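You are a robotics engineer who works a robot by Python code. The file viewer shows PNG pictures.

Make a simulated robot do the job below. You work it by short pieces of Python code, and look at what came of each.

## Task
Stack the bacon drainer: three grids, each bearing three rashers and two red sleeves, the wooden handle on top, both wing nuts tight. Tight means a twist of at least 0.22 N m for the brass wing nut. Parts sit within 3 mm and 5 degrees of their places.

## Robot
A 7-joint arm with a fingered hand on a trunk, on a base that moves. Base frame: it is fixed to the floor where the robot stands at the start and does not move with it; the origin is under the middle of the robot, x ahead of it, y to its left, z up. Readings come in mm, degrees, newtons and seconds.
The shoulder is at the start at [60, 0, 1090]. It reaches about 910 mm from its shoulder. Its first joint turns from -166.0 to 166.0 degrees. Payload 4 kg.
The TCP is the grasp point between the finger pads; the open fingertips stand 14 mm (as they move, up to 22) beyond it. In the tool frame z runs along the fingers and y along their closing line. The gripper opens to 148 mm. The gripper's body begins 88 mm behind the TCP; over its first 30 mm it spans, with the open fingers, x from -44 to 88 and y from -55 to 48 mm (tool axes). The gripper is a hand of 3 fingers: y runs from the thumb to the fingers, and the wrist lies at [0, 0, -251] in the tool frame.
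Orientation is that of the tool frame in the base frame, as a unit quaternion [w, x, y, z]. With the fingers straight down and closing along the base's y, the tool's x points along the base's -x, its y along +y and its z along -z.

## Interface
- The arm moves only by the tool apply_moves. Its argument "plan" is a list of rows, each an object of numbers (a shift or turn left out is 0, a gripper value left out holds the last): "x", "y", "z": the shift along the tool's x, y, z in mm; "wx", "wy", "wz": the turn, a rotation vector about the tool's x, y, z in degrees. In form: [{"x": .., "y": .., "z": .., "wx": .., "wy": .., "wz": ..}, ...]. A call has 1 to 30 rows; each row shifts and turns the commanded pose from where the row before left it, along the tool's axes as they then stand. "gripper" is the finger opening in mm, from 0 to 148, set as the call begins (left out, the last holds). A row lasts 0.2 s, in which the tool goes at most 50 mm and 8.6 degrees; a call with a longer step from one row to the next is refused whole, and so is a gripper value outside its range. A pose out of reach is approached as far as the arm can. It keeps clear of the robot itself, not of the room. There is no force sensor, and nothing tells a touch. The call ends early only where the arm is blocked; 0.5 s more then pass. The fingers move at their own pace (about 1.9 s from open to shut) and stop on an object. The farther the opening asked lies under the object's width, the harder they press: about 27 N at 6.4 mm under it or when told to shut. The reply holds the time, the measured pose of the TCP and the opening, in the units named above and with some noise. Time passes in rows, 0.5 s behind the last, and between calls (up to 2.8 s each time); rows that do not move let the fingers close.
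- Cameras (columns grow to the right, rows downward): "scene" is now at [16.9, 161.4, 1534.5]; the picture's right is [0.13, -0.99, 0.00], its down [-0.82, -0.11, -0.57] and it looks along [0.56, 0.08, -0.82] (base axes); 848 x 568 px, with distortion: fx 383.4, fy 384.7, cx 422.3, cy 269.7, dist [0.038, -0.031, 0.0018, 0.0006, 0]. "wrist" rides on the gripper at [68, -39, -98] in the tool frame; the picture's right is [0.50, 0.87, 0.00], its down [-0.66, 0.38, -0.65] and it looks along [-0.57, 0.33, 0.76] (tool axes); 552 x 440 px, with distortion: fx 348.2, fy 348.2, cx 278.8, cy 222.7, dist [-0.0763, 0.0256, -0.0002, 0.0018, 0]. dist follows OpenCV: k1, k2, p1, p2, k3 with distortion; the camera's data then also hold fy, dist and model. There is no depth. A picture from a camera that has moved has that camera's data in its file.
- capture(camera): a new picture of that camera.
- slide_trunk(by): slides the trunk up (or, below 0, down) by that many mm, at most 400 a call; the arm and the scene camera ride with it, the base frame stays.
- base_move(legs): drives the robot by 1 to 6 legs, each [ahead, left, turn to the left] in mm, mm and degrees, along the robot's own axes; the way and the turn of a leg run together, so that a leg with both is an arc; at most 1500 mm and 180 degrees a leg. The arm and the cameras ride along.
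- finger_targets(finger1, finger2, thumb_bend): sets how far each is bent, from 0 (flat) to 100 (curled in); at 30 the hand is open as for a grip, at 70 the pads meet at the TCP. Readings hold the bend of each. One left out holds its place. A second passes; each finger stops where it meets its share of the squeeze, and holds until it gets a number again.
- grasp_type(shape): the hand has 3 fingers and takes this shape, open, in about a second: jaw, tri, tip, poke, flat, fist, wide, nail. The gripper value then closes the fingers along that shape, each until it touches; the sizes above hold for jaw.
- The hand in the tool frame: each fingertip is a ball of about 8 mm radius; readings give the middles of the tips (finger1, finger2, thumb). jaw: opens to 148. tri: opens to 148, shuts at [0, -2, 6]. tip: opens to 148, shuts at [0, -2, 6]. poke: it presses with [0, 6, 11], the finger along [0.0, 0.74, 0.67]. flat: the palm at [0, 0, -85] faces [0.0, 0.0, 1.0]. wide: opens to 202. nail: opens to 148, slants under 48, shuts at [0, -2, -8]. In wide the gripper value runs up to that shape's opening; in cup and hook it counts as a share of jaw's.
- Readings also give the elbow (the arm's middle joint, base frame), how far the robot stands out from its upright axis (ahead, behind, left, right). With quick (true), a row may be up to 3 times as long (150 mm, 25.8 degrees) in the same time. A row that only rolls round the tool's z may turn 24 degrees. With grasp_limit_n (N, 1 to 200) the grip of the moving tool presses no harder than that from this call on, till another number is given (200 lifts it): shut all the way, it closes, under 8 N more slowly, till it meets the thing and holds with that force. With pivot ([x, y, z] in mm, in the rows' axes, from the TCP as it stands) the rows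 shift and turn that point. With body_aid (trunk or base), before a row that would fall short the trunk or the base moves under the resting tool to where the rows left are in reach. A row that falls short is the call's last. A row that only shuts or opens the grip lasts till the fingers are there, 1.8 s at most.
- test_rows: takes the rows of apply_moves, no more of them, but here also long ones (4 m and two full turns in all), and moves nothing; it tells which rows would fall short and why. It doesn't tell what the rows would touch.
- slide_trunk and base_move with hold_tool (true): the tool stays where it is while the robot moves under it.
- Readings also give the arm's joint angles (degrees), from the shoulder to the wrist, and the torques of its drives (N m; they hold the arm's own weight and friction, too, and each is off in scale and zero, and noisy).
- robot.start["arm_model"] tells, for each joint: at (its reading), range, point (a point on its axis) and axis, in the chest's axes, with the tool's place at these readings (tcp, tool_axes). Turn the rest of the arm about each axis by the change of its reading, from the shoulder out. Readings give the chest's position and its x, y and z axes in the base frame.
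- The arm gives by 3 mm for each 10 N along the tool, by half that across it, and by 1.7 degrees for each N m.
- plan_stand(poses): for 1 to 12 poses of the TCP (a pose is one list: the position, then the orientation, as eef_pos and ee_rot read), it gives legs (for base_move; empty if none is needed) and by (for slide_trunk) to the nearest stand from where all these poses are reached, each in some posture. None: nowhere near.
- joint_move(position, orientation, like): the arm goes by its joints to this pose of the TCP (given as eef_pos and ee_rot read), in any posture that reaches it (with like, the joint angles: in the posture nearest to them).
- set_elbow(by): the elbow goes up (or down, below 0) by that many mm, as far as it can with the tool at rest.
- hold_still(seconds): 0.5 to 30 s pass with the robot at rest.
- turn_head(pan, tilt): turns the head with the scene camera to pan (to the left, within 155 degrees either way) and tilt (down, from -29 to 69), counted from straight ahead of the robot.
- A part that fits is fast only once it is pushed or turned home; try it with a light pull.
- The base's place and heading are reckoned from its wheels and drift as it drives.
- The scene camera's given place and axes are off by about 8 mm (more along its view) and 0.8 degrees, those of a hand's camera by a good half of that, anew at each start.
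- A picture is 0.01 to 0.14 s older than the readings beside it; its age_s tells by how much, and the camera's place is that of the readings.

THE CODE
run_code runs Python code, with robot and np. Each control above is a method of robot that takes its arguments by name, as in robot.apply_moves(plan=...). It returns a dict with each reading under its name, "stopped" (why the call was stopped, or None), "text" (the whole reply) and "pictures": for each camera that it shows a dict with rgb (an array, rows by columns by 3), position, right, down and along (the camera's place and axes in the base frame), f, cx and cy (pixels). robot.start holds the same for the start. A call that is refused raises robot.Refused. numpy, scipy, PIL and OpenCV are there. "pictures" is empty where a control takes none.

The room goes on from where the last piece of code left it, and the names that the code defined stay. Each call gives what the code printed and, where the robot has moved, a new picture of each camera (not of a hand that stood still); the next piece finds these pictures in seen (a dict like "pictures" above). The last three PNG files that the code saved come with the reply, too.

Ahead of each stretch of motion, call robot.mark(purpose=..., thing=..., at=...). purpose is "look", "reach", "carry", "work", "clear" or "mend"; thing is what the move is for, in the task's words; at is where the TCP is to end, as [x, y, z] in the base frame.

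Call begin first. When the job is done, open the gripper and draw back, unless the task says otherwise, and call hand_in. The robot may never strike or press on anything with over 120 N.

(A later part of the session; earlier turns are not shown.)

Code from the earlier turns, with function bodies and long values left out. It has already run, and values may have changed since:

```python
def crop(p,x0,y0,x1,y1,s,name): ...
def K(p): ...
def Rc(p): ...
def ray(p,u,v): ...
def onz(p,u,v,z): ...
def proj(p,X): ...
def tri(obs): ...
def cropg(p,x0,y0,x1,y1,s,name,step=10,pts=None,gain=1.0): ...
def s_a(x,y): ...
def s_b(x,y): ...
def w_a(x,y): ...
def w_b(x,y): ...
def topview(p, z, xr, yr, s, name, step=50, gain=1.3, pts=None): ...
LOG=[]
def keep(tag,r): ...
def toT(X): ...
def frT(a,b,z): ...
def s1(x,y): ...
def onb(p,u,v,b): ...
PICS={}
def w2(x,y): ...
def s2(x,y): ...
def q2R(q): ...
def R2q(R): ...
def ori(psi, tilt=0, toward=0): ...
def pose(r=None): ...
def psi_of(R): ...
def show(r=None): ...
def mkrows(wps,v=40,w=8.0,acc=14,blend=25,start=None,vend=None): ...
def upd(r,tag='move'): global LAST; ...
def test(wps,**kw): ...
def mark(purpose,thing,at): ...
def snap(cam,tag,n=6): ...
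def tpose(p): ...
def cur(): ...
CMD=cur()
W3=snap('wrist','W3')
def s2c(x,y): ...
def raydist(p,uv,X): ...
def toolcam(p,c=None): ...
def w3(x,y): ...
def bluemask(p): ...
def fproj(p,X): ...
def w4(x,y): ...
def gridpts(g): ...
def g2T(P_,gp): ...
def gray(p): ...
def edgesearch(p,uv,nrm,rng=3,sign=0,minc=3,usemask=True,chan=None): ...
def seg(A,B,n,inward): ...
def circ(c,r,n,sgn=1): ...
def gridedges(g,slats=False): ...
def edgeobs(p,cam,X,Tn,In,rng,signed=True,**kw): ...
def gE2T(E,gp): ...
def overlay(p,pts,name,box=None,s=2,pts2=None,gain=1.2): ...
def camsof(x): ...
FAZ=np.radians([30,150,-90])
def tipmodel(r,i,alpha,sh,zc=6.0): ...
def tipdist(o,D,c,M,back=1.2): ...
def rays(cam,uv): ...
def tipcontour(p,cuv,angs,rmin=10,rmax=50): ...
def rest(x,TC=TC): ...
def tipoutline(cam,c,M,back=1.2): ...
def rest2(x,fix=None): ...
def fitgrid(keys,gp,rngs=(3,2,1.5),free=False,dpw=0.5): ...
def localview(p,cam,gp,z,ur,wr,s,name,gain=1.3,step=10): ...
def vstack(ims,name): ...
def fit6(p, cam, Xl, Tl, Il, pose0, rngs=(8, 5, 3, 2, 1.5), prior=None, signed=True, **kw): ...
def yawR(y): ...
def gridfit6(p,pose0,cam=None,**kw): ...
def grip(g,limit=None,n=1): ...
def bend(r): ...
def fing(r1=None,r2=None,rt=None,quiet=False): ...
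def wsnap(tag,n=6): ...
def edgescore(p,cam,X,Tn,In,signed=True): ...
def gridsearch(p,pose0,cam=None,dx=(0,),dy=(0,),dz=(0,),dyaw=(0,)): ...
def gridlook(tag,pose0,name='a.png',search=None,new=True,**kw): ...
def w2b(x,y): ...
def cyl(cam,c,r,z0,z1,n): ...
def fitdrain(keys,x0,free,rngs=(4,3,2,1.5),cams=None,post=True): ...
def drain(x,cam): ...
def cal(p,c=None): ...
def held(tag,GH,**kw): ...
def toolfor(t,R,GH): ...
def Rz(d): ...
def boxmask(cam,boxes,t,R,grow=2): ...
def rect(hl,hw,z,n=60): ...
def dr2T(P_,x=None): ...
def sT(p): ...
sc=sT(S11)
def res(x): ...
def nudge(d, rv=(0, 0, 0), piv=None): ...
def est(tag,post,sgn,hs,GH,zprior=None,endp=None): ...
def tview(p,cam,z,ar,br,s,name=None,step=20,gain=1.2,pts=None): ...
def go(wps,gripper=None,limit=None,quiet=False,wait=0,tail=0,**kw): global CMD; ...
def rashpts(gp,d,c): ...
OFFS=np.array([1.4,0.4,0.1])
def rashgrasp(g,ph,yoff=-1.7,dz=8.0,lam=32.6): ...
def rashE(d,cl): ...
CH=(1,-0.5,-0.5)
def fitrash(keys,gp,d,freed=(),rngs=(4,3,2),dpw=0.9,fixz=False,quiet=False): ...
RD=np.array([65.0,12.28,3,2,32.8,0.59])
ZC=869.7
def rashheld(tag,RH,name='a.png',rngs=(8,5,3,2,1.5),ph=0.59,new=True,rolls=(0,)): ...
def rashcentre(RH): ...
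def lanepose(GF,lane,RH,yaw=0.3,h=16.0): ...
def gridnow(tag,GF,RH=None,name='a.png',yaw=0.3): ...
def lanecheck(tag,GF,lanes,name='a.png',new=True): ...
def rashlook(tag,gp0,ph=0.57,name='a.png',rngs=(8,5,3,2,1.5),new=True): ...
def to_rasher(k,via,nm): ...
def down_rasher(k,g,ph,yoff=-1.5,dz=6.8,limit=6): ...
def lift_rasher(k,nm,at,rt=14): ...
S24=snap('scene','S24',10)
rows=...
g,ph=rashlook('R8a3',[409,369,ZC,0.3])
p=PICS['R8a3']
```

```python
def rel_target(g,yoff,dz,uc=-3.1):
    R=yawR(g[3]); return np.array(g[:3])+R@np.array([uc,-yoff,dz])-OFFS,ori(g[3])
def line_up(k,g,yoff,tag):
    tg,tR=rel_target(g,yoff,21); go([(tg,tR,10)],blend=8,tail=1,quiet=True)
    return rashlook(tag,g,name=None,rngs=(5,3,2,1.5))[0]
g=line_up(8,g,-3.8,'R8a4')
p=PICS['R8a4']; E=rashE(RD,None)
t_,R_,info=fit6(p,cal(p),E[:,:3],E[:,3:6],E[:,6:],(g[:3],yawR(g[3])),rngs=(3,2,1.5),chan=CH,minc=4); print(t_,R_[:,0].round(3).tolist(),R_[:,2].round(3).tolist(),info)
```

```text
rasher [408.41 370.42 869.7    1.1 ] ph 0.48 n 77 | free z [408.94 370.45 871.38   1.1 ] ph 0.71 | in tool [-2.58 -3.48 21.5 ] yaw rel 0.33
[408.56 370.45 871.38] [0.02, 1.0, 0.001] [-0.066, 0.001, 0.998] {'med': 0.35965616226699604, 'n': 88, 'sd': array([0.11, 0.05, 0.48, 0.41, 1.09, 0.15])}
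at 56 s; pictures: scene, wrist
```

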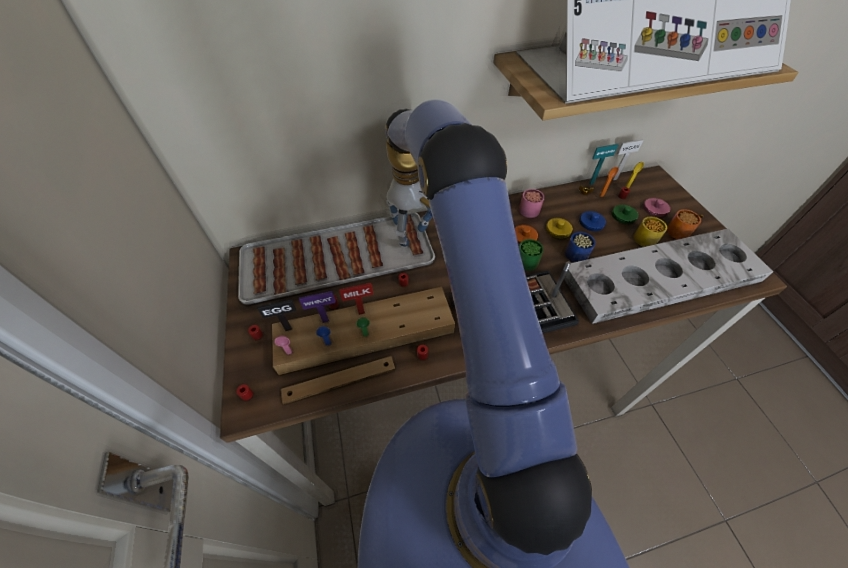

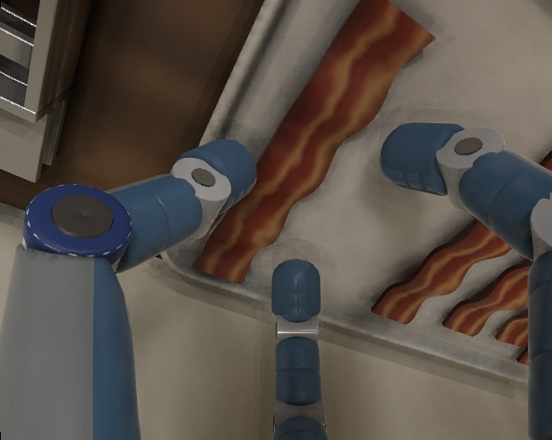

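```python
def rashlook(tag,gp0,name='a.png',rngs=(8,5,3,2,1.5),new=True):
    p=wsnap(tag) if new else PICS[tag]
    if new: p['tp_meas']=p['tp']; p['tp']=(CMD[0]+OFFS,p['tp'][1])
    gp0=np.array(gp0,float)
    g,d,c,O_=fitrash((tag,),gp0,RD,(),rngs=rngs,fixz=True,quiet=True)
    g,d,c,O_=fitrash((tag,),g,RD,(),rngs=(3,2,1.5),quiet=True)
    tp,Rt=p['tp']; q,n,ok=O_[0]; s=(np.abs(((rashpts(g,d,c[0])-q)*n).sum(1))[ok]<0.7).sum()
    print('rasher',g,'inl',s,'| in tool',Rt.T@(g[:3]-tp),'yaw rel %.2f'%(g[3]-psi_of(Rt)),'| meas-cmd',p['tp_meas'][0]-tp)
    if name: overlay(p,rashpts(g,d,c[0]),name,(100,0,552,340),3)
    return g
for k in('W17','W18','R8a','R8a2','R8a4'): rashlook(k,{'W17':[400.6,345.7,ZC,4.9],'W18':[400.6,344.7,ZC,4.9],'R8a':[354,358,ZC,.6],'R8a2':[354,359,ZC,.6],'R8a4':g}[k],None,new=False)
go([(CMD[0]-[0,0,12.6],CMD[1],4)],blend=8)
g=rashlook('R8b2',g)
```

```text
rasher [400.93 345.74 870.31   4.74] inl 65 | in tool [ 0.62  0.51 41.8 ] yaw rel 0.09 | meas-cmd [ 1.1   1.19 -0.02]
rasher [400.71 344.77 869.59   4.68] inl 59 | in tool [-1.91 -1.89  8.72] yaw rel -0.20 | meas-cmd [0.98 2.12 1.36]
rasher [354.17 358.17 870.56   0.51] inl 68 | in tool [-1.8   1.83 36.13] yaw rel 1.14 | meas-cmd [0.96 1.38 0.39]
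rasher [354.4  359.28 869.7    0.57] inl 72 | in tool [-14.22   3.4   43.31] yaw rel -0.12 | meas-cmd [0.16 0.22 0.3 ]
rasher [408.98 370.45 871.2    1.  ] inl 57 | in tool [-2.59 -3.52 21.69] yaw rel 0.23 | meas-cmd [ 0.09  0.72 -1.11]
t 57.1 T [404.96 367.41 879.1 ] psi 0.60 zax [-0.0006, -0.004, -1.0] gap 40.2 stop None
   q [0.5, 51.5, 0.7, 70.4, -0.6, 58.2, -89.4] tq [0.45, -21.82, 0.64, -6.4, -0.02, -0.06, -0.03] elbow [ 403.97   73.71 1270.2 ] tips [[32.4, 18.7, 6.5], [-32.9, 18.9, 5.0], [0.1, -25.9, 6.4]]
   rows 4 camTCP [405.52 368.11 880.58] err [1.49 0.55 0.39] rot err [-0.18  0.14  0.29]
rasher [408.33 371.84 870.97   0.89] inl 61 | in tool [-3.95 -2.88  9.3 ] yaw rel 0.20 | meas-cmd [0.09 0.15 0.29]
at 57 s; pictures: scene, wrist, a.png
```

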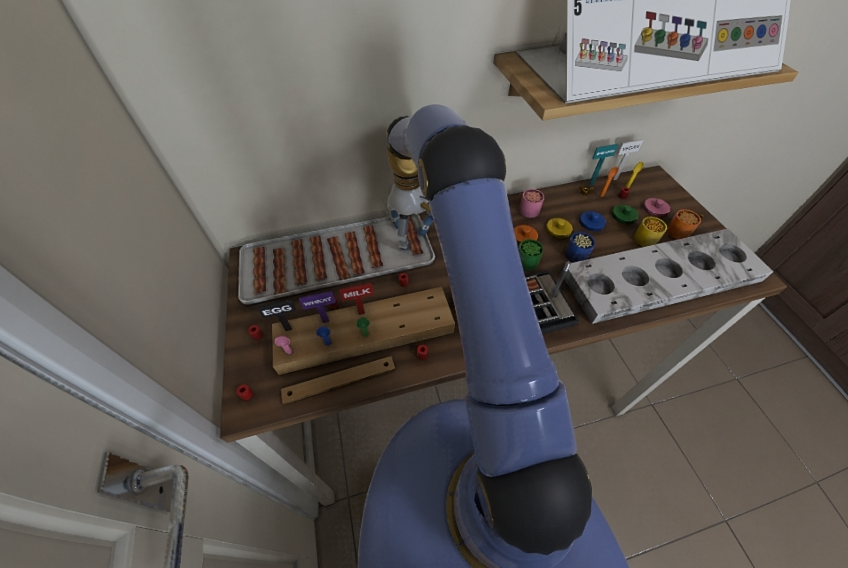

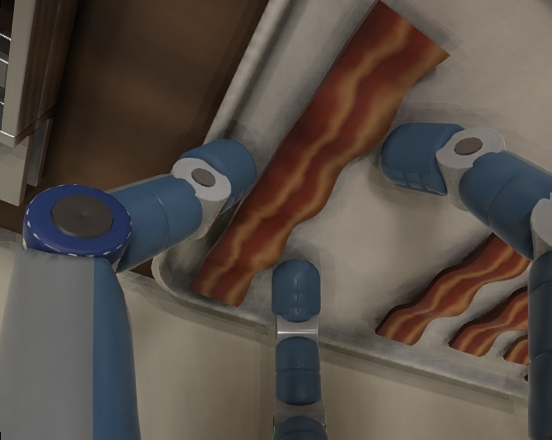

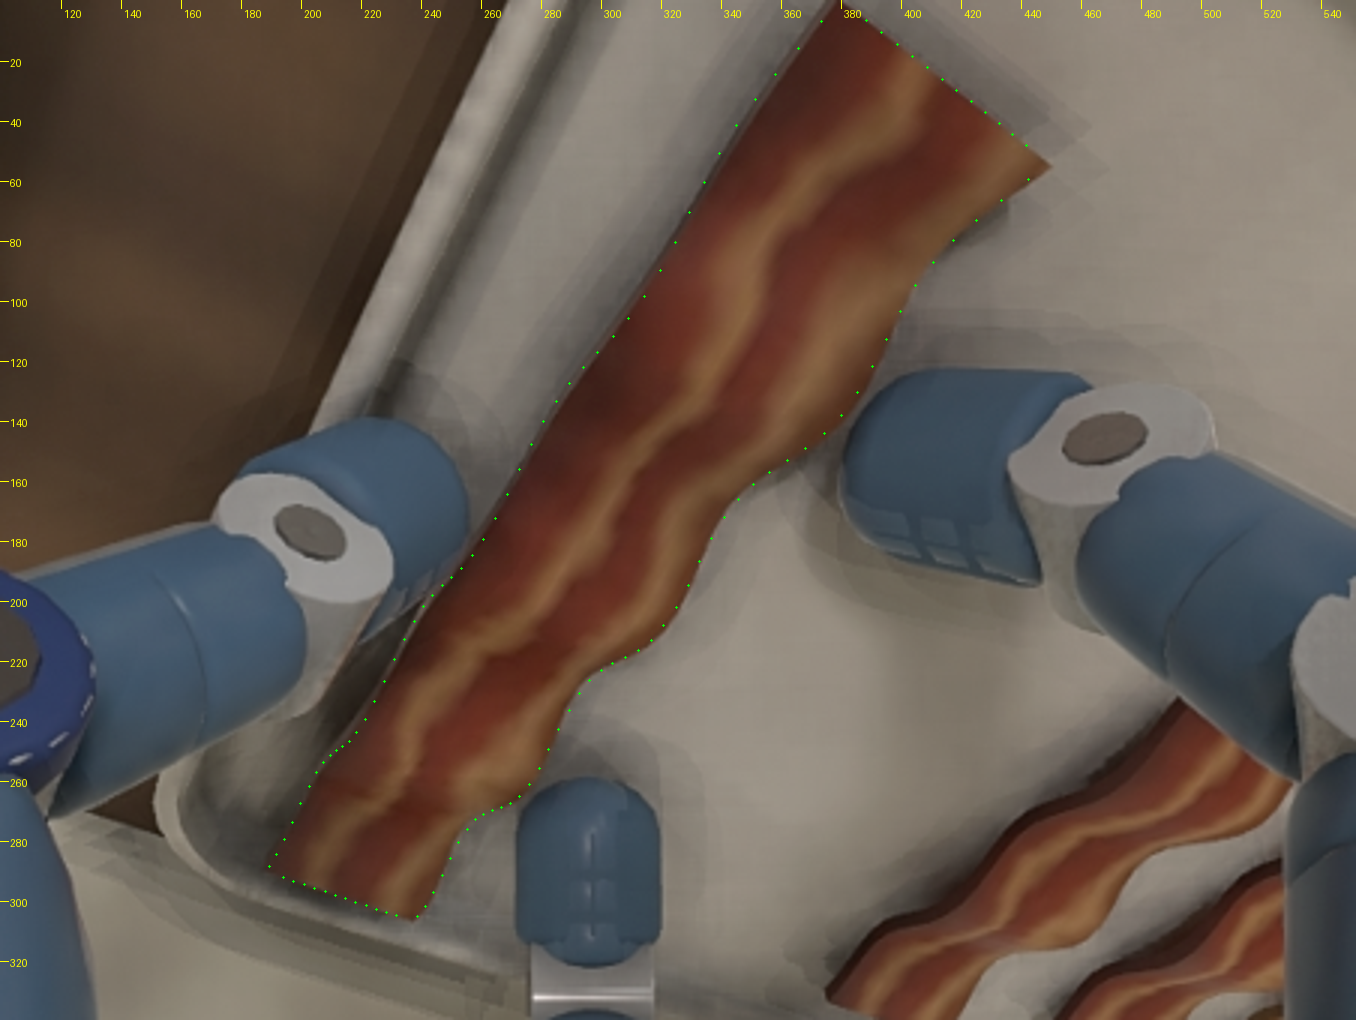

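```python
go([(CMD[0]-[0,0,0.6],CMD[1],4)],blend=4,quiet=True)
fing(None,None,14)
RH=rashheld('R8c',(np.array([-3.5,1.5,8.8]),np.diag([-1,1,-1.])),rolls=(0,-8,8))
```

```text
t 58.8 T [404.99 367.51 879.1 ] psi 0.60 zax [-0.0003, -0.002, -1.0] gap 34.7 stop None
   q [0.5, 51.5, 0.7, 70.4, -0.6, 58.2, -89.3] tq [0.44, -21.34, 0.85, -6.45, 0.06, 0.02, -0.05] elbow [ 403.97   73.71 1270.2 ] tips [[33.1, 21.0, 5.9], [-33.3, 21.4, 5.9], [0.2, -16.4, 6.9]]
   bend [53.0, 53.0, 66.0] camTCP [405.53 368.17 880.73] err [1.5  0.62 1.13] rot err [-0.14  0.14  0.29]
rasher in tool [-3.87  3.08  8.61] axis [-1.0, 0.004, 0.005] roll 3.1 inl 54 {'med': 0.23939279604829458, 'n': 69, 'sd': array([0.03, 0.14, 0.42, 0.89, 0.37, 0.18])}
at 59 s; pictures: scene, wrist, a.png
```

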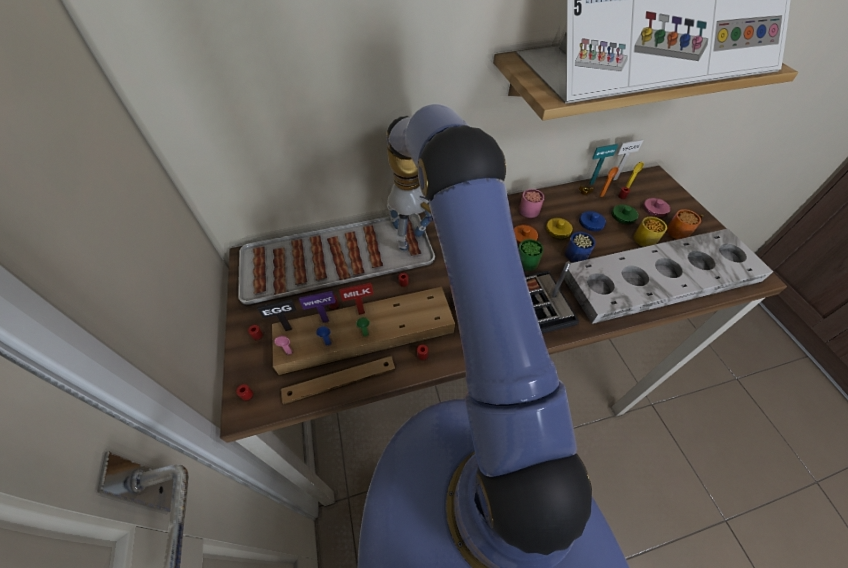

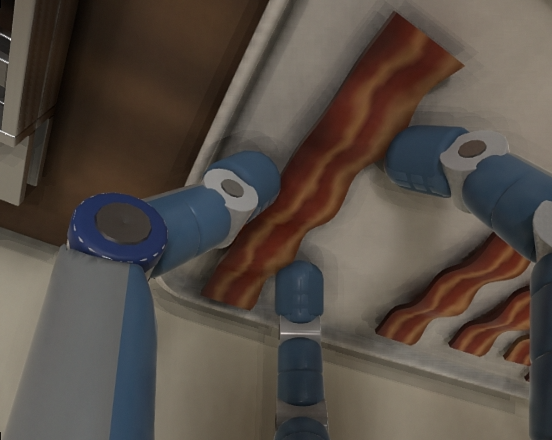

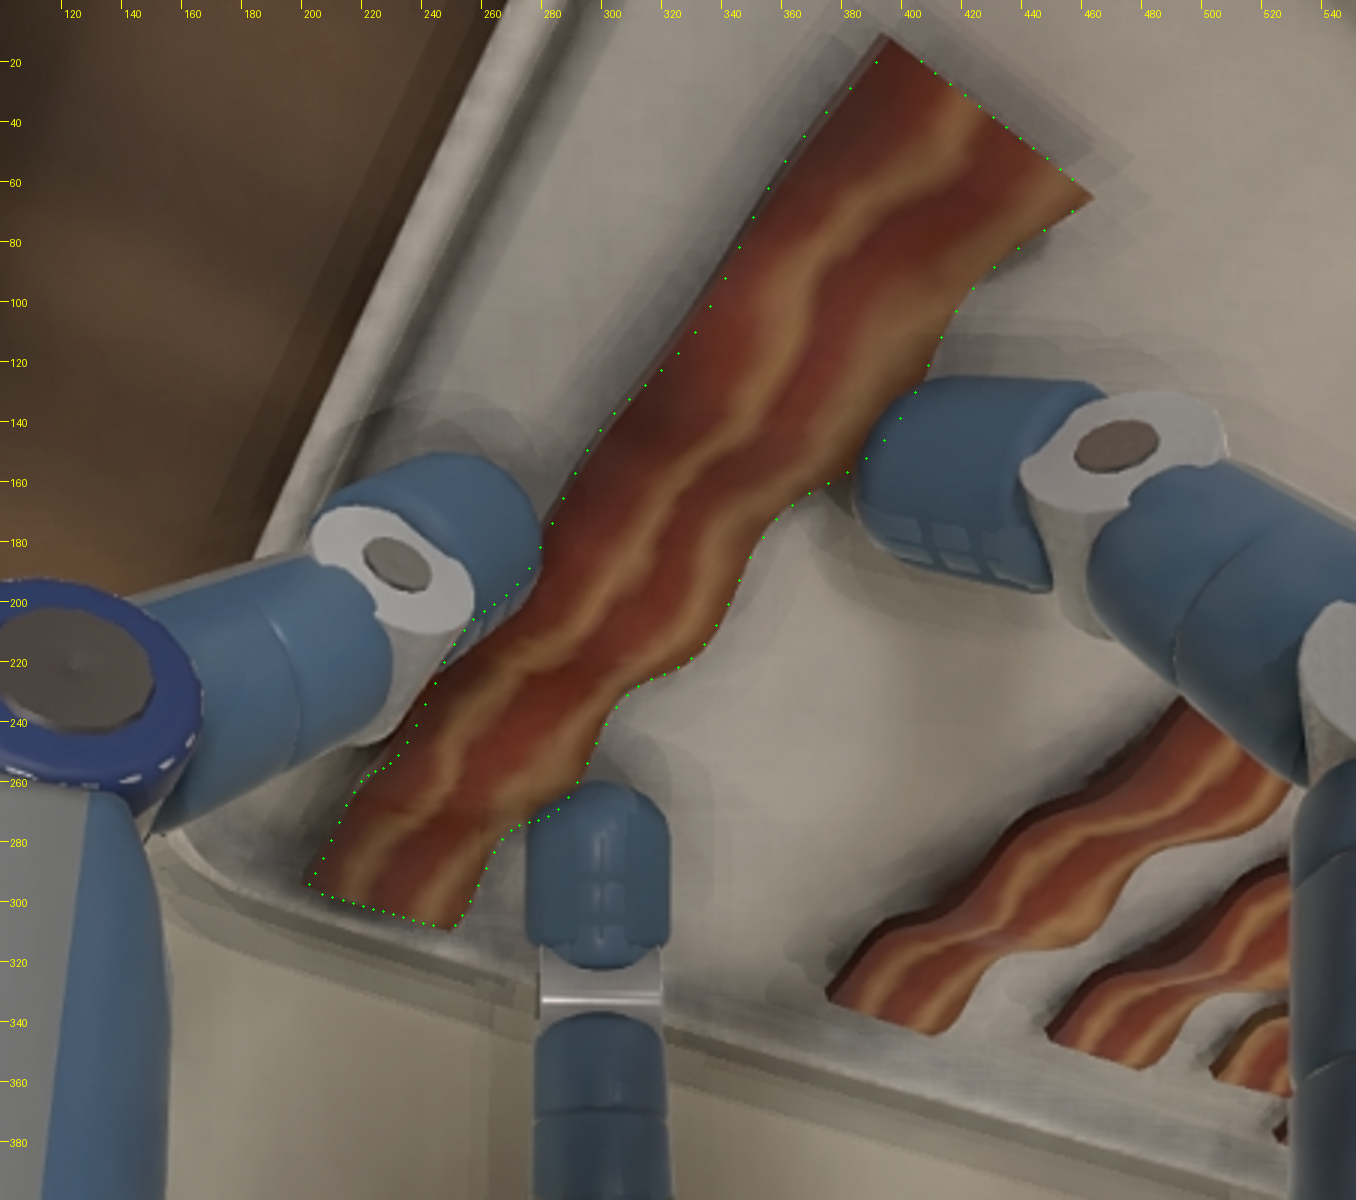

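```python
mark('carry','the second rasher',(560,112,906))
go([(CMD[0]+[0,-1,12],CMD[1],8),(CMD[0]+[4,-14,36],CMD[1],25)],blend=10)
RH=rashheld('R8d',RH,rolls=(0,-8,-16,8))
```

```text
t 60.1 T [408.71 355.1  915.7 ] psi 0.60 zax [-0.0003, -0.002, -1.0] gap 33.5 stop None
   q [1.0, 46.1, 0.9, 74.0, -0.8, 60.0, -89.6] tq [0.81, -20.43, 0.56, -7.11, -0.01, 0.03, -0.06] elbow [ 407.38   58.06 1296.1 ] tips [[32.7, 18.8, 5.8], [-33.1, 18.8, 5.6], [0.2, -16.4, 6.9]]
   rows 4 camTCP [407.64 354.11 914.17] err [-0.39  0.55 -1.42] rot err [0.04 0.04 0.36]
rasher in tool [-1.87  5.83  9.19] axis [-0.988, -0.143, 0.059] roll -38.0 inl 12 {'med': 0.1701460065285062, 'n': 13, 'sd': array([3.62, 1.38, 3.62, 2.14, 3.92, 2.02])}
at 60 s; pictures: scene, wrist, a.png
```

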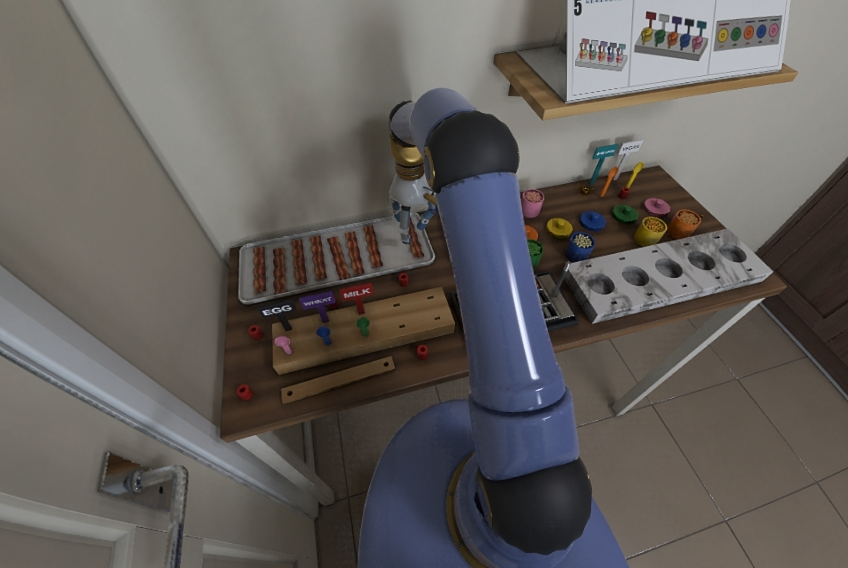

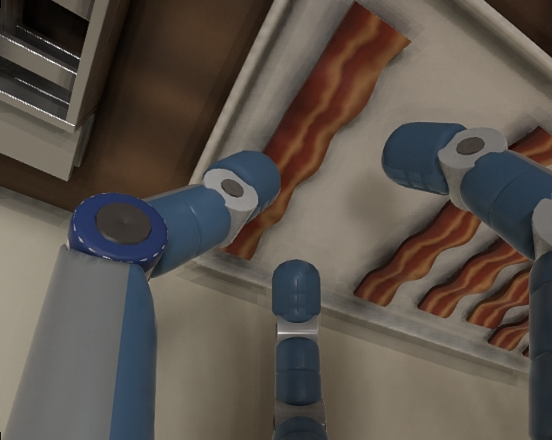

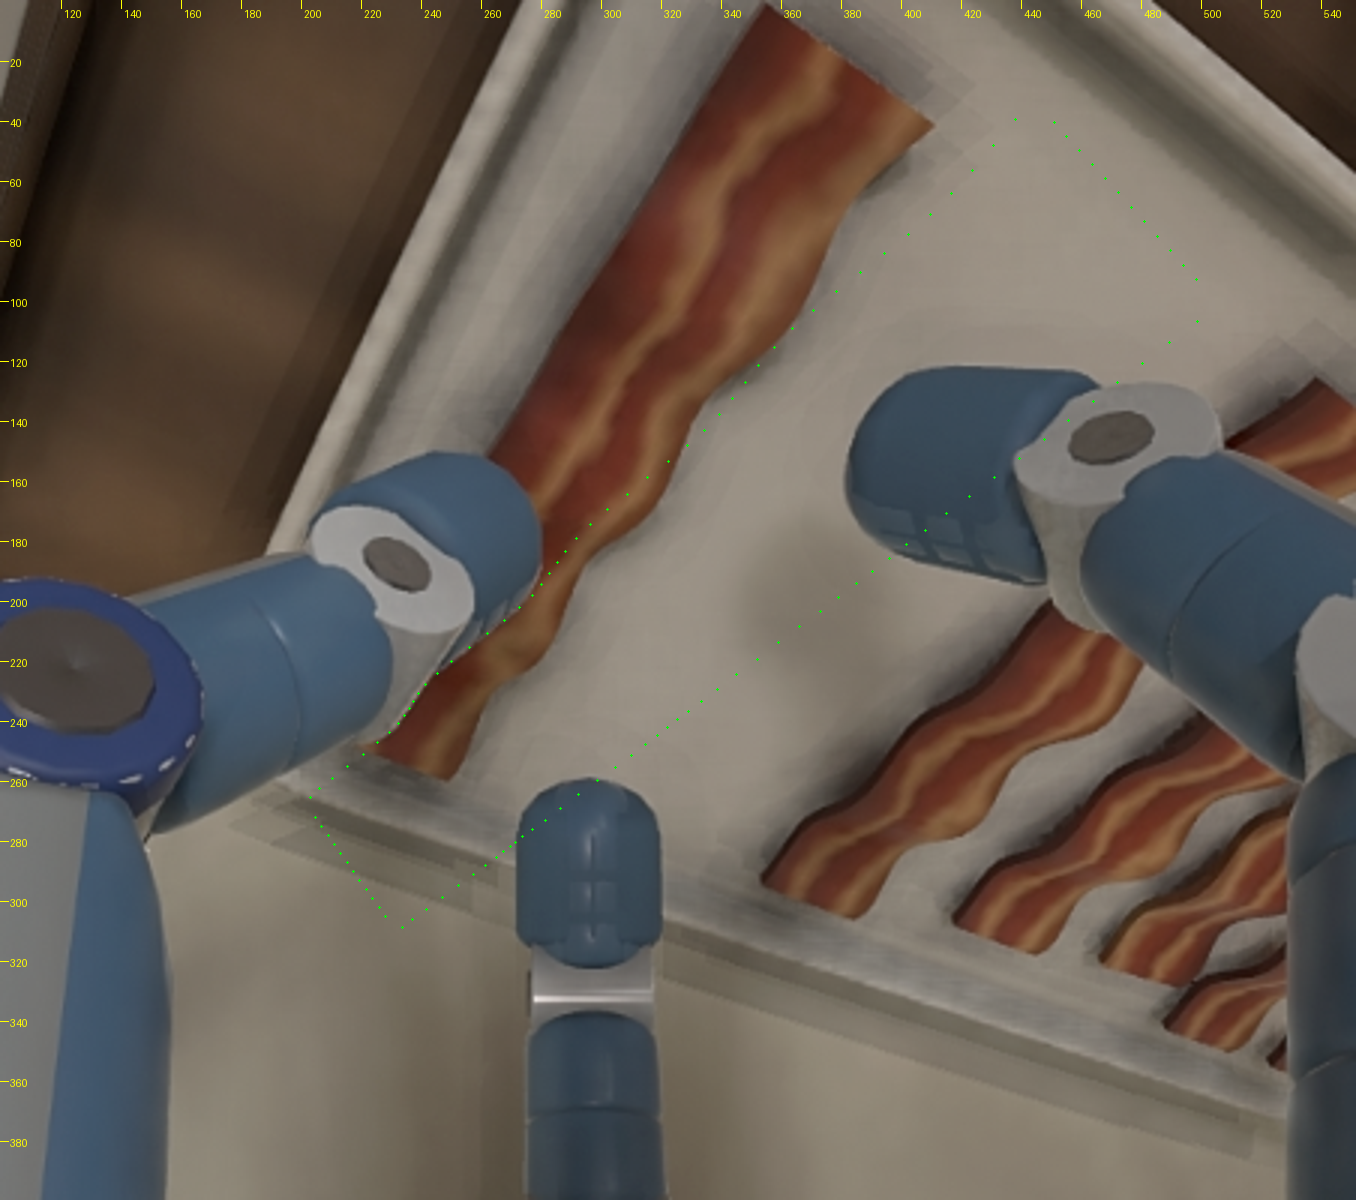

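```python
mark('mend','the second rasher',CMD[0])
r=upd(robot.grasp_type(shape='nail')); show()
grip(44,5,1)
g=rashlook('R8e',[403,371,ZC,1])
```

```text
t 61.0 T [408.9  355.04 915.6 ] psi 0.60 zax [-0.0003, -0.002, -1.0] gap 146.8 stop None
   q [1.0, 46.2, 0.9, 73.9, -0.8, 60.0, -89.6] tq [0.45, -20.55, 0.66, -6.75, -0.01, -0.02, -0.03] elbow [ 407.38   58.06 1296.1 ] tips [[68.6, 40.6, 7.2], [-69.2, 39.7, 6.6], [0.5, -78.6, 8.0]]
t 63.6 T [408.9  355.04 915.6 ] psi 0.60 zax [-0.0003, -0.002, -1.0] gap 45.6 stop None
   q [1.0, 46.2, 0.9, 73.9, -0.8, 60.0, -89.6] tq [0.48, -20.62, 0.61, -6.75, -0.03, -0.02, -0.03] elbow [ 407.38   58.06 1296.1 ] tips [[23.7, 14.2, -9.0], [-24.9, 14.4, -9.0], [0.3, -31.2, -6.9]]
   camTCP [407.78 354.09 914.  ] err [-0.25  0.53 -1.59] rot err [-0.02  0.03  0.36]
rasher [407.74 361.69 871.31  -0.13] inl 71 | in tool [-7.73  1.75 44.38] yaw rel -0.76 | meas-cmd [-1.65  0.13 -1.69]
at 64 s; pictures: scene, wrist, a.png
```

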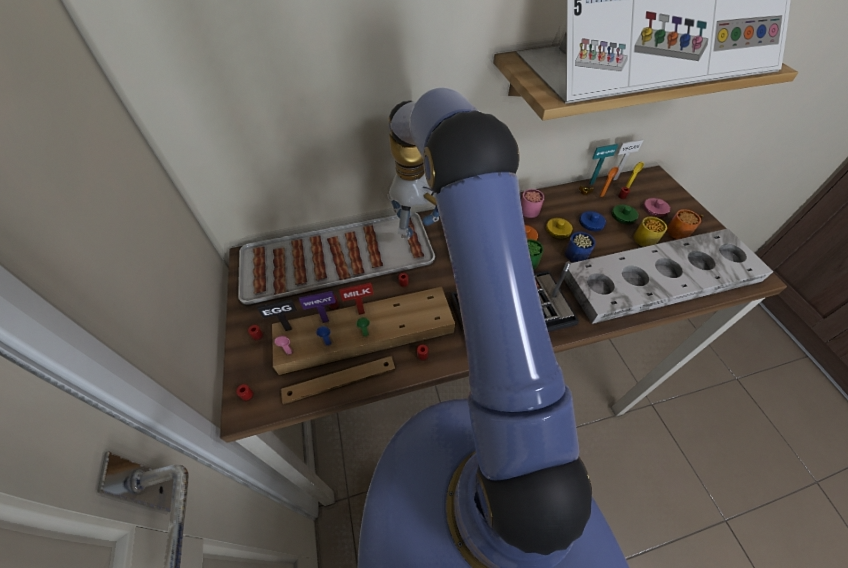

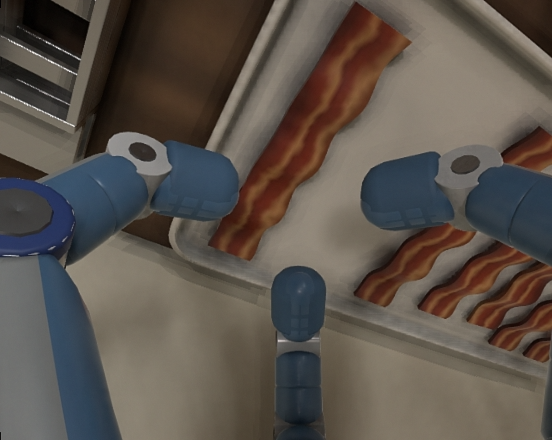

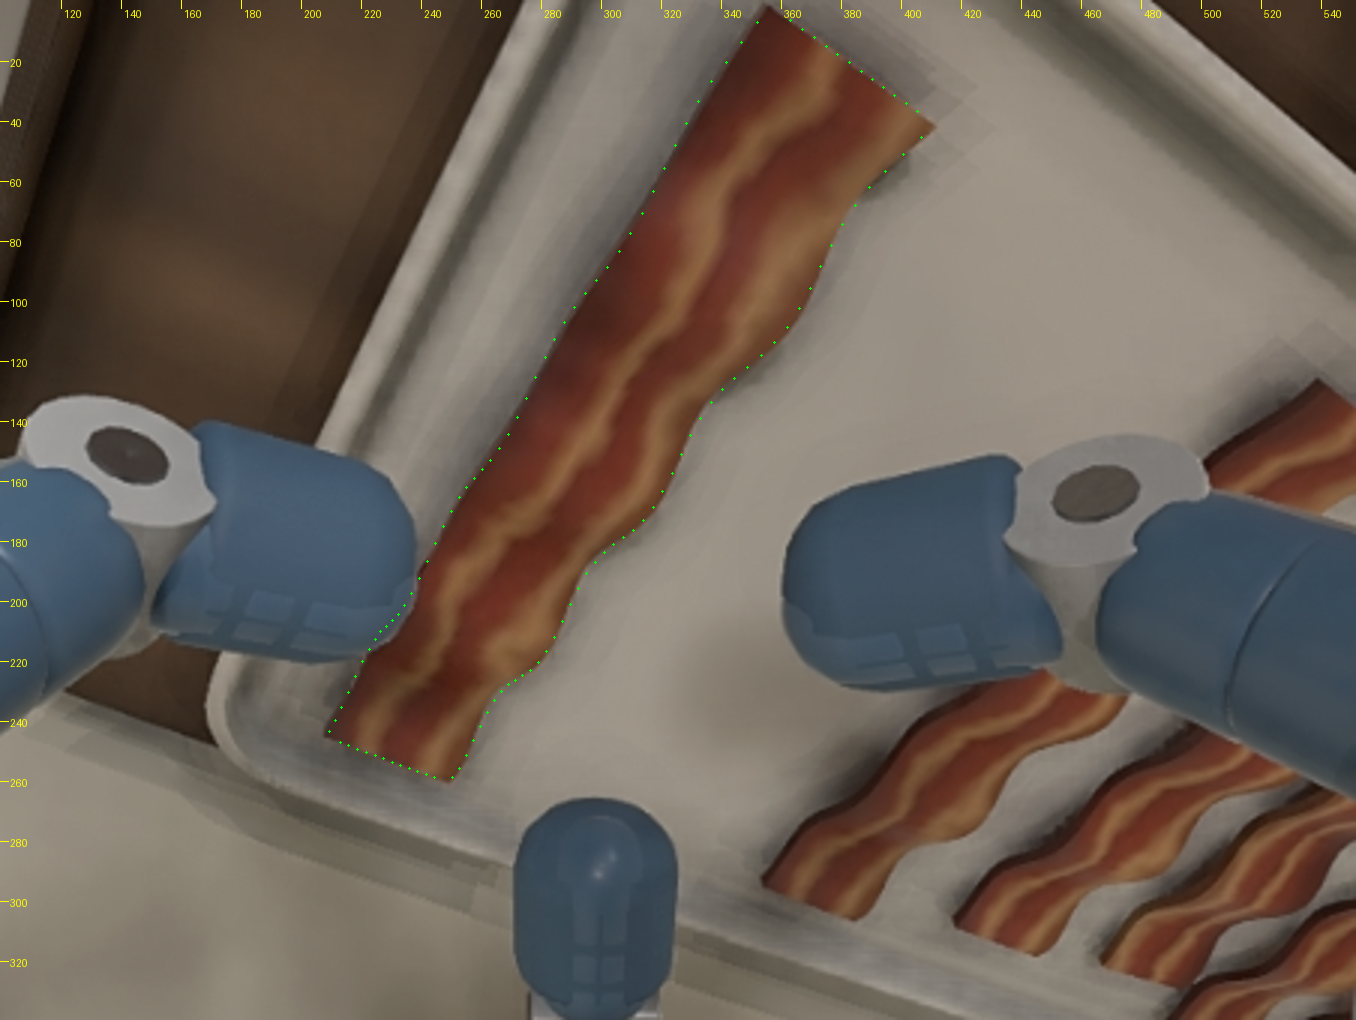

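```python
def hub(tag,uv,i,off):
    cam=toolcam(PICS[tag]); o,d=ray(cam,*uv); er=np.array([np.cos(FAZ[i]),np.sin(FAZ[i]),0]);et=np.array([-er[1],er[0],0])
    s=np.sign(o@et); X=o+d*(s*off-o@et)/(d@et); tip=np.array(PICS[tag]['rd']['fingertips'][i])
    dr=X@er-tip@er; dz=tip[2]-X[2]; print(tag,i,'joint r %.1f z %.1f'%(X@er,X[2]),'len %.1f alpha %.0f'%(np.hypot(dr,dz),np.degrees(np.arctan2(dr,dz))))
hub('R8e',(142,151.3),2,9.3); hub('R8e',(465,164),0,9.3)
hub('R8b2',(203,177),2,9.3); hub('R8b2',(467.5,145.3),0,9.3); hub('R8c',(232,187),2,9.3); hub('W4',(154.6,158.3),2,9.3); hub('W4',(483,141.7),0,9.3); hub('W3',(95,134.5),2,9.3)
ims=[tview(q,cal(q),ZC,(400,470),(300,345),12,None,5,gain=1.4) for q in(PICS['R8e'],PICS['R8b'],W3)]
vstack(ims,'a.png')
for q in(PICS['R8e'],PICS['R8b'],W3): print(cal(q)['position'])
```

```text
R8e 2 joint r 50.4 z -17.1 len 21.8 alpha 62
R8e 0 joint r 47.2 z -19.7 len 22.3 alpha 61
R8b2 2 joint r 35.1 z -16.4 len 24.6 alpha 22
R8b2 0 joint r 50.3 z -13.5 len 23.8 alpha 33
R8c 2 joint r 27.3 z -15.2 len 24.7 alpha 26
W4 2 joint r 47.2 z -17.6 len 23.4 alpha 14
W4 0 joint r 53.5 z -14.6 len 24.2 alpha 29
W3 2 joint r 60.8 z -18.6 len 24.6 alpha 1
[ 451.72  293.82 1004.19]
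[395.19 296.01 966.65]
[ 588.62   88.05 1134.07]
at 64 s; pictures: a.png
```

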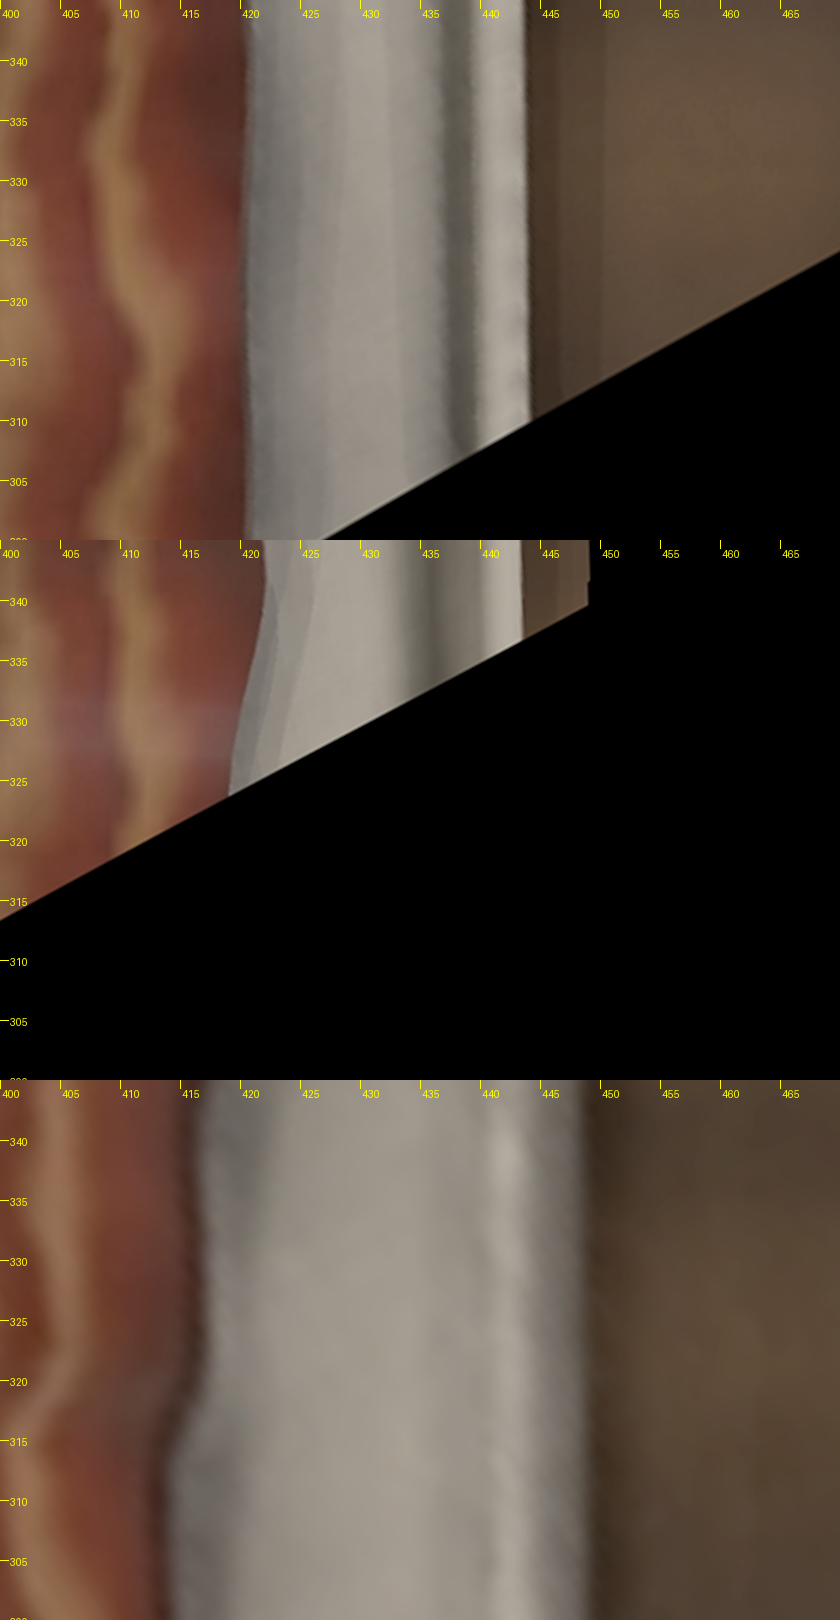

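```python
tg,tR=rel_target(g,-9.3,9,uc=13.3)
go([(tg+[0,0,8],tR,15),(tg,tR,8)],blend=8,tail=1)
g=rashlook('R8f',g,rngs=(5,3,2,1.5))
```

```text
t 65.0 T [397.94 376.29 880.2 ] psi -0.10 zax [-0.0008, -0.0059, -1.0] gap 46.1 stop None
   q [0.0, 53.1, 1.3, 67.2, -1.2, 60.1, -89.1] tq [0.22, -21.56, 0.62, -6.78, -0.05, -0.05, 0.0] elbow [ 402.75   80.71 1261.7 ] tips [[25.8, 14.9, -8.1], [-24.7, 15.3, -7.9], [-0.1, -30.4, -7.9]]
   rows 5 camTCP [397.52 377.01 880.17] err [ 0.51  2.44 -0.04] rot err [-0.3   0.04 -0.03]
rasher [408.07 360.18 871.4   -0.21] inl 46 | in tool [14.76 -9.64  8.99] yaw rel -0.11 | meas-cmd [-0.89  2.04 -0.14]
at 65 s; pictures: scene, wrist, a.png
```

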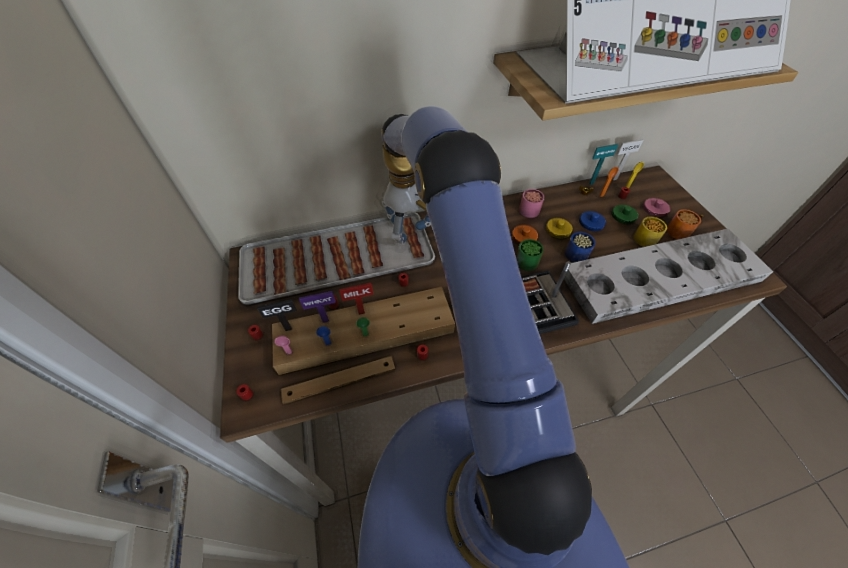

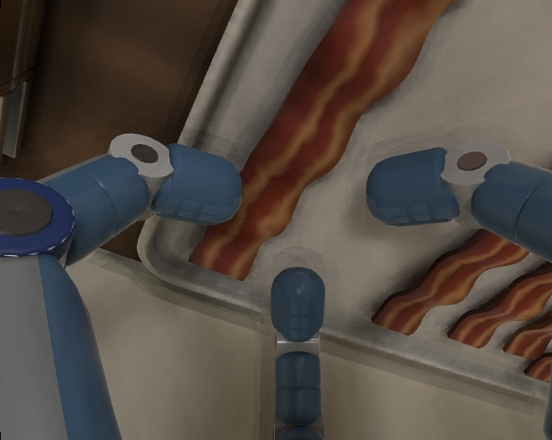

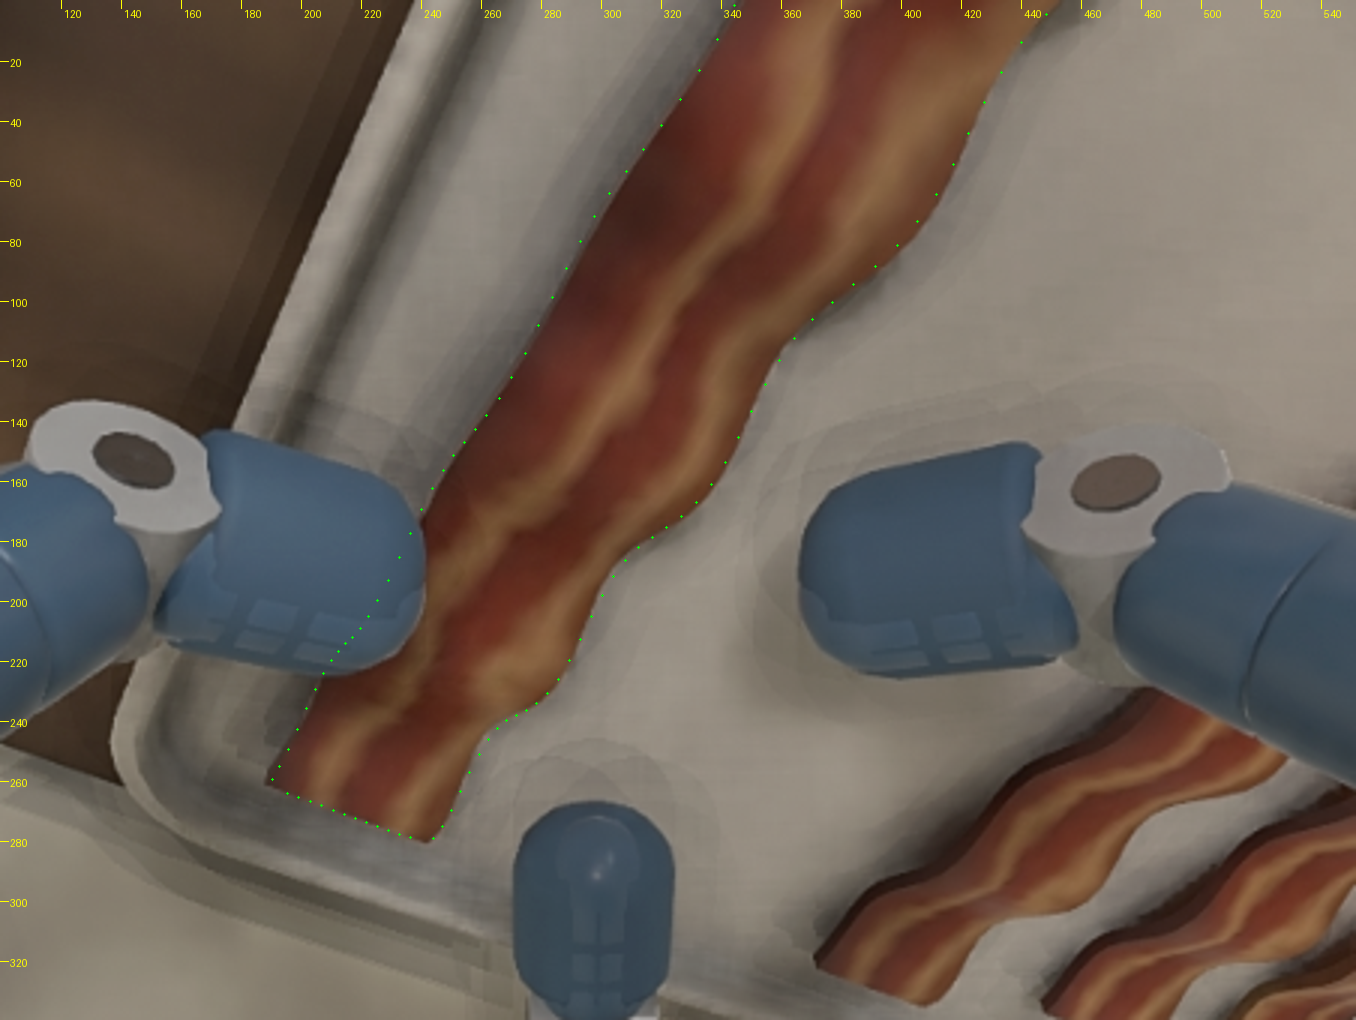

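```python
p0,Rm=CMD
go([(p0+Rm@[0.8,0,11.0],Rm,4),(p0+Rm@[1.0,3.5,14.8],Rm,3)],blend=6)
g=rashlook('R8g',g,rngs=(8,5,3,2,1.5))
```

```text
t 66.4 T [394.58 374.76 868.1 ] psi -0.10 zax [0.0014, -0.0042, -1.0] gap 43.1 stop None
   q [-1.4, 53.9, -0.7, 68.1, 0.5, 58.3, -89.8] tq [0.29, -20.75, 0.42, -5.64, 0.0, 0.05, -0.02] elbow [ 394.54   81.09 1260.8 ] tips [[25.8, 14.9, -8.1], [-24.7, 15.3, -7.9], [-0.5, -29.5, -8.4]]
   rows 5 camTCP [396.32 374.82 867.27] err [2.81 1.26 1.86] rot err [-0.24 -0.07 -0.14]
rasher [404.13 361.18 869.95  -0.28] inl 50 | in tool [12.79 -9.23 -4.37] yaw rel -0.28 | meas-cmd [1.41 0.86 1.76]
at 66 s; pictures: scene, wrist, a.png
```

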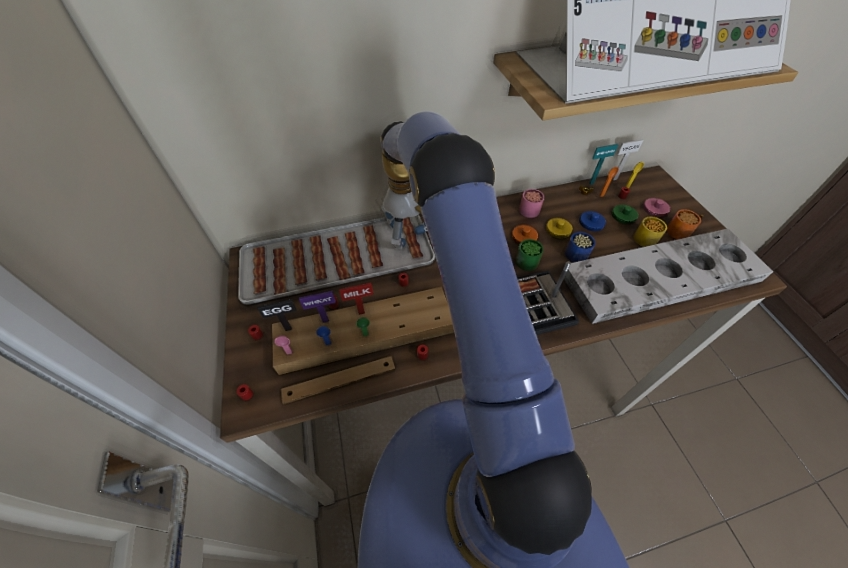

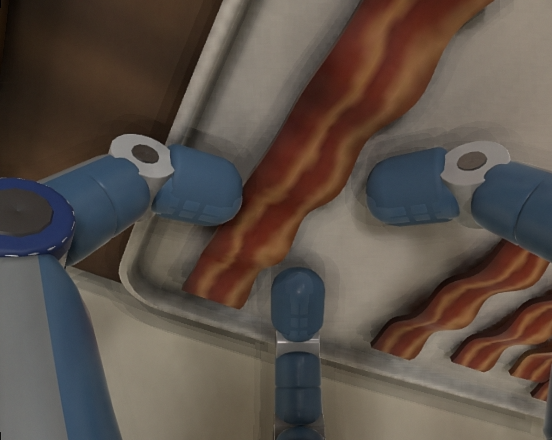

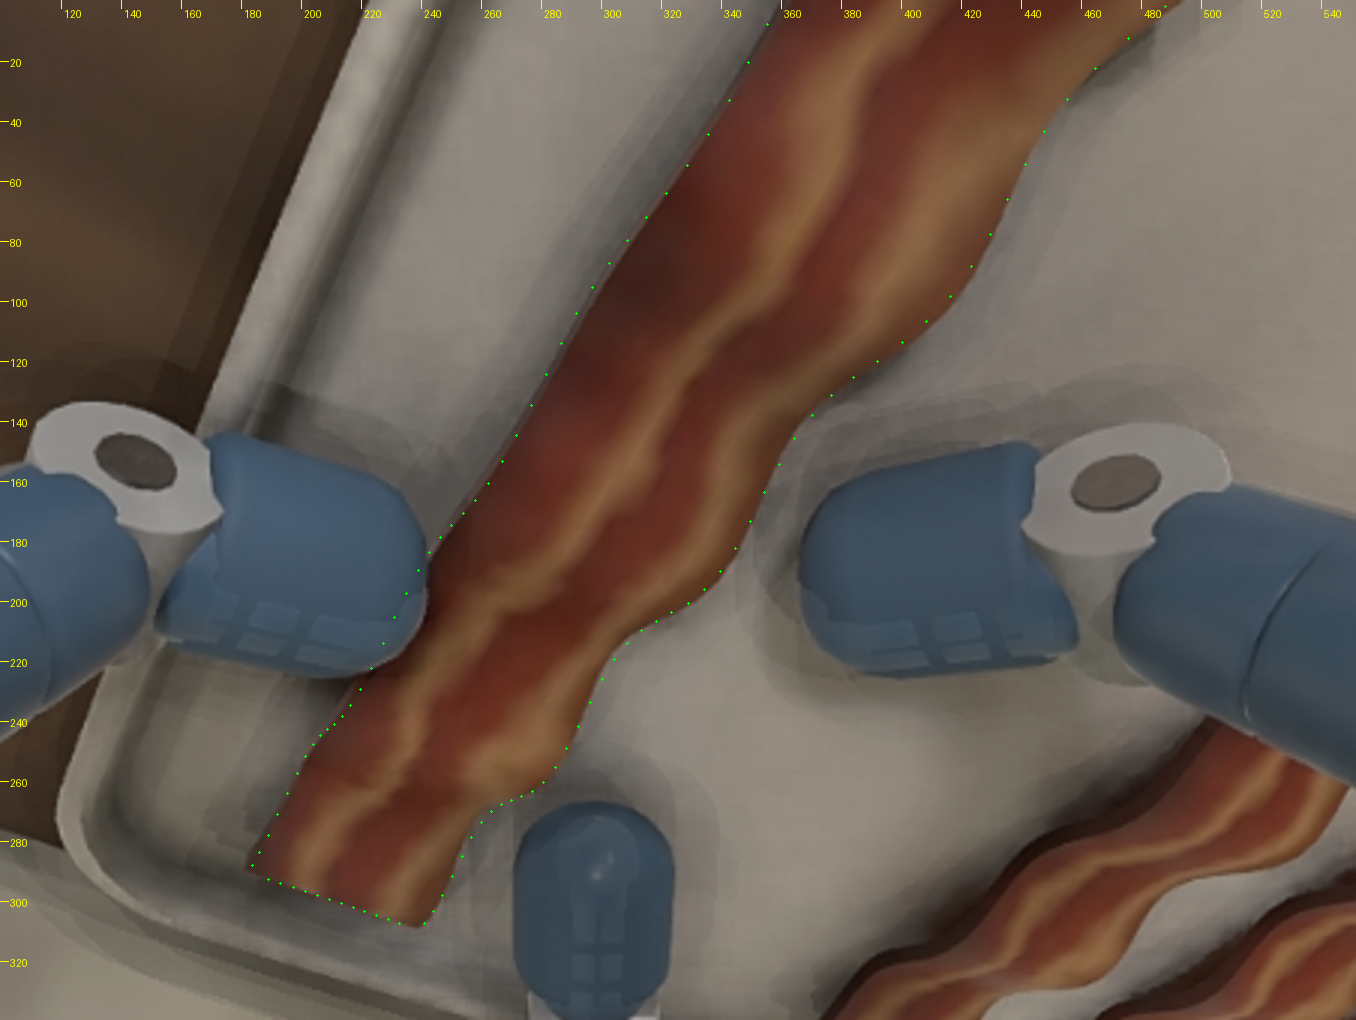

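```python
grip(0,5,1)
RH=rashheld('R8h',(np.array([12.8,-5,-5]),np.diag([-1,1,-1.])),rolls=(0,-8,8))
```

```text
t 67.5 T [394.33 374.62 868.  ] psi -0.10 zax [-0.0008, -0.0059, -1.0] gap 28.5 stop None
   q [-1.3, 53.9, -0.6, 68.2, 0.6, 58.2, -89.8] tq [0.85, -21.14, -0.02, -6.26, -0.17, 0.01, -0.03] elbow [ 394.54   81.09 1260.8 ] tips [[17.1, 10.0, -8.4], [-14.2, 9.5, -8.7], [0.2, -28.2, -7.8]]
   camTCP [395.99 374.64 867.23] err [2.48 1.08 1.82] rot err [-0.24  0.03 -0.12]
rasher in tool [12.62 -8.15 -4.7 ] axis [-1.0, 0.006, 0.005] roll 0.3 inl 38 {'med': 0.3784998056141204, 'n': 67, 'sd': array([0.23, 0.14, 0.4 , 0.55, 0.33, 0.15])}
at 67 s; pictures: scene, wrist, a.png
```

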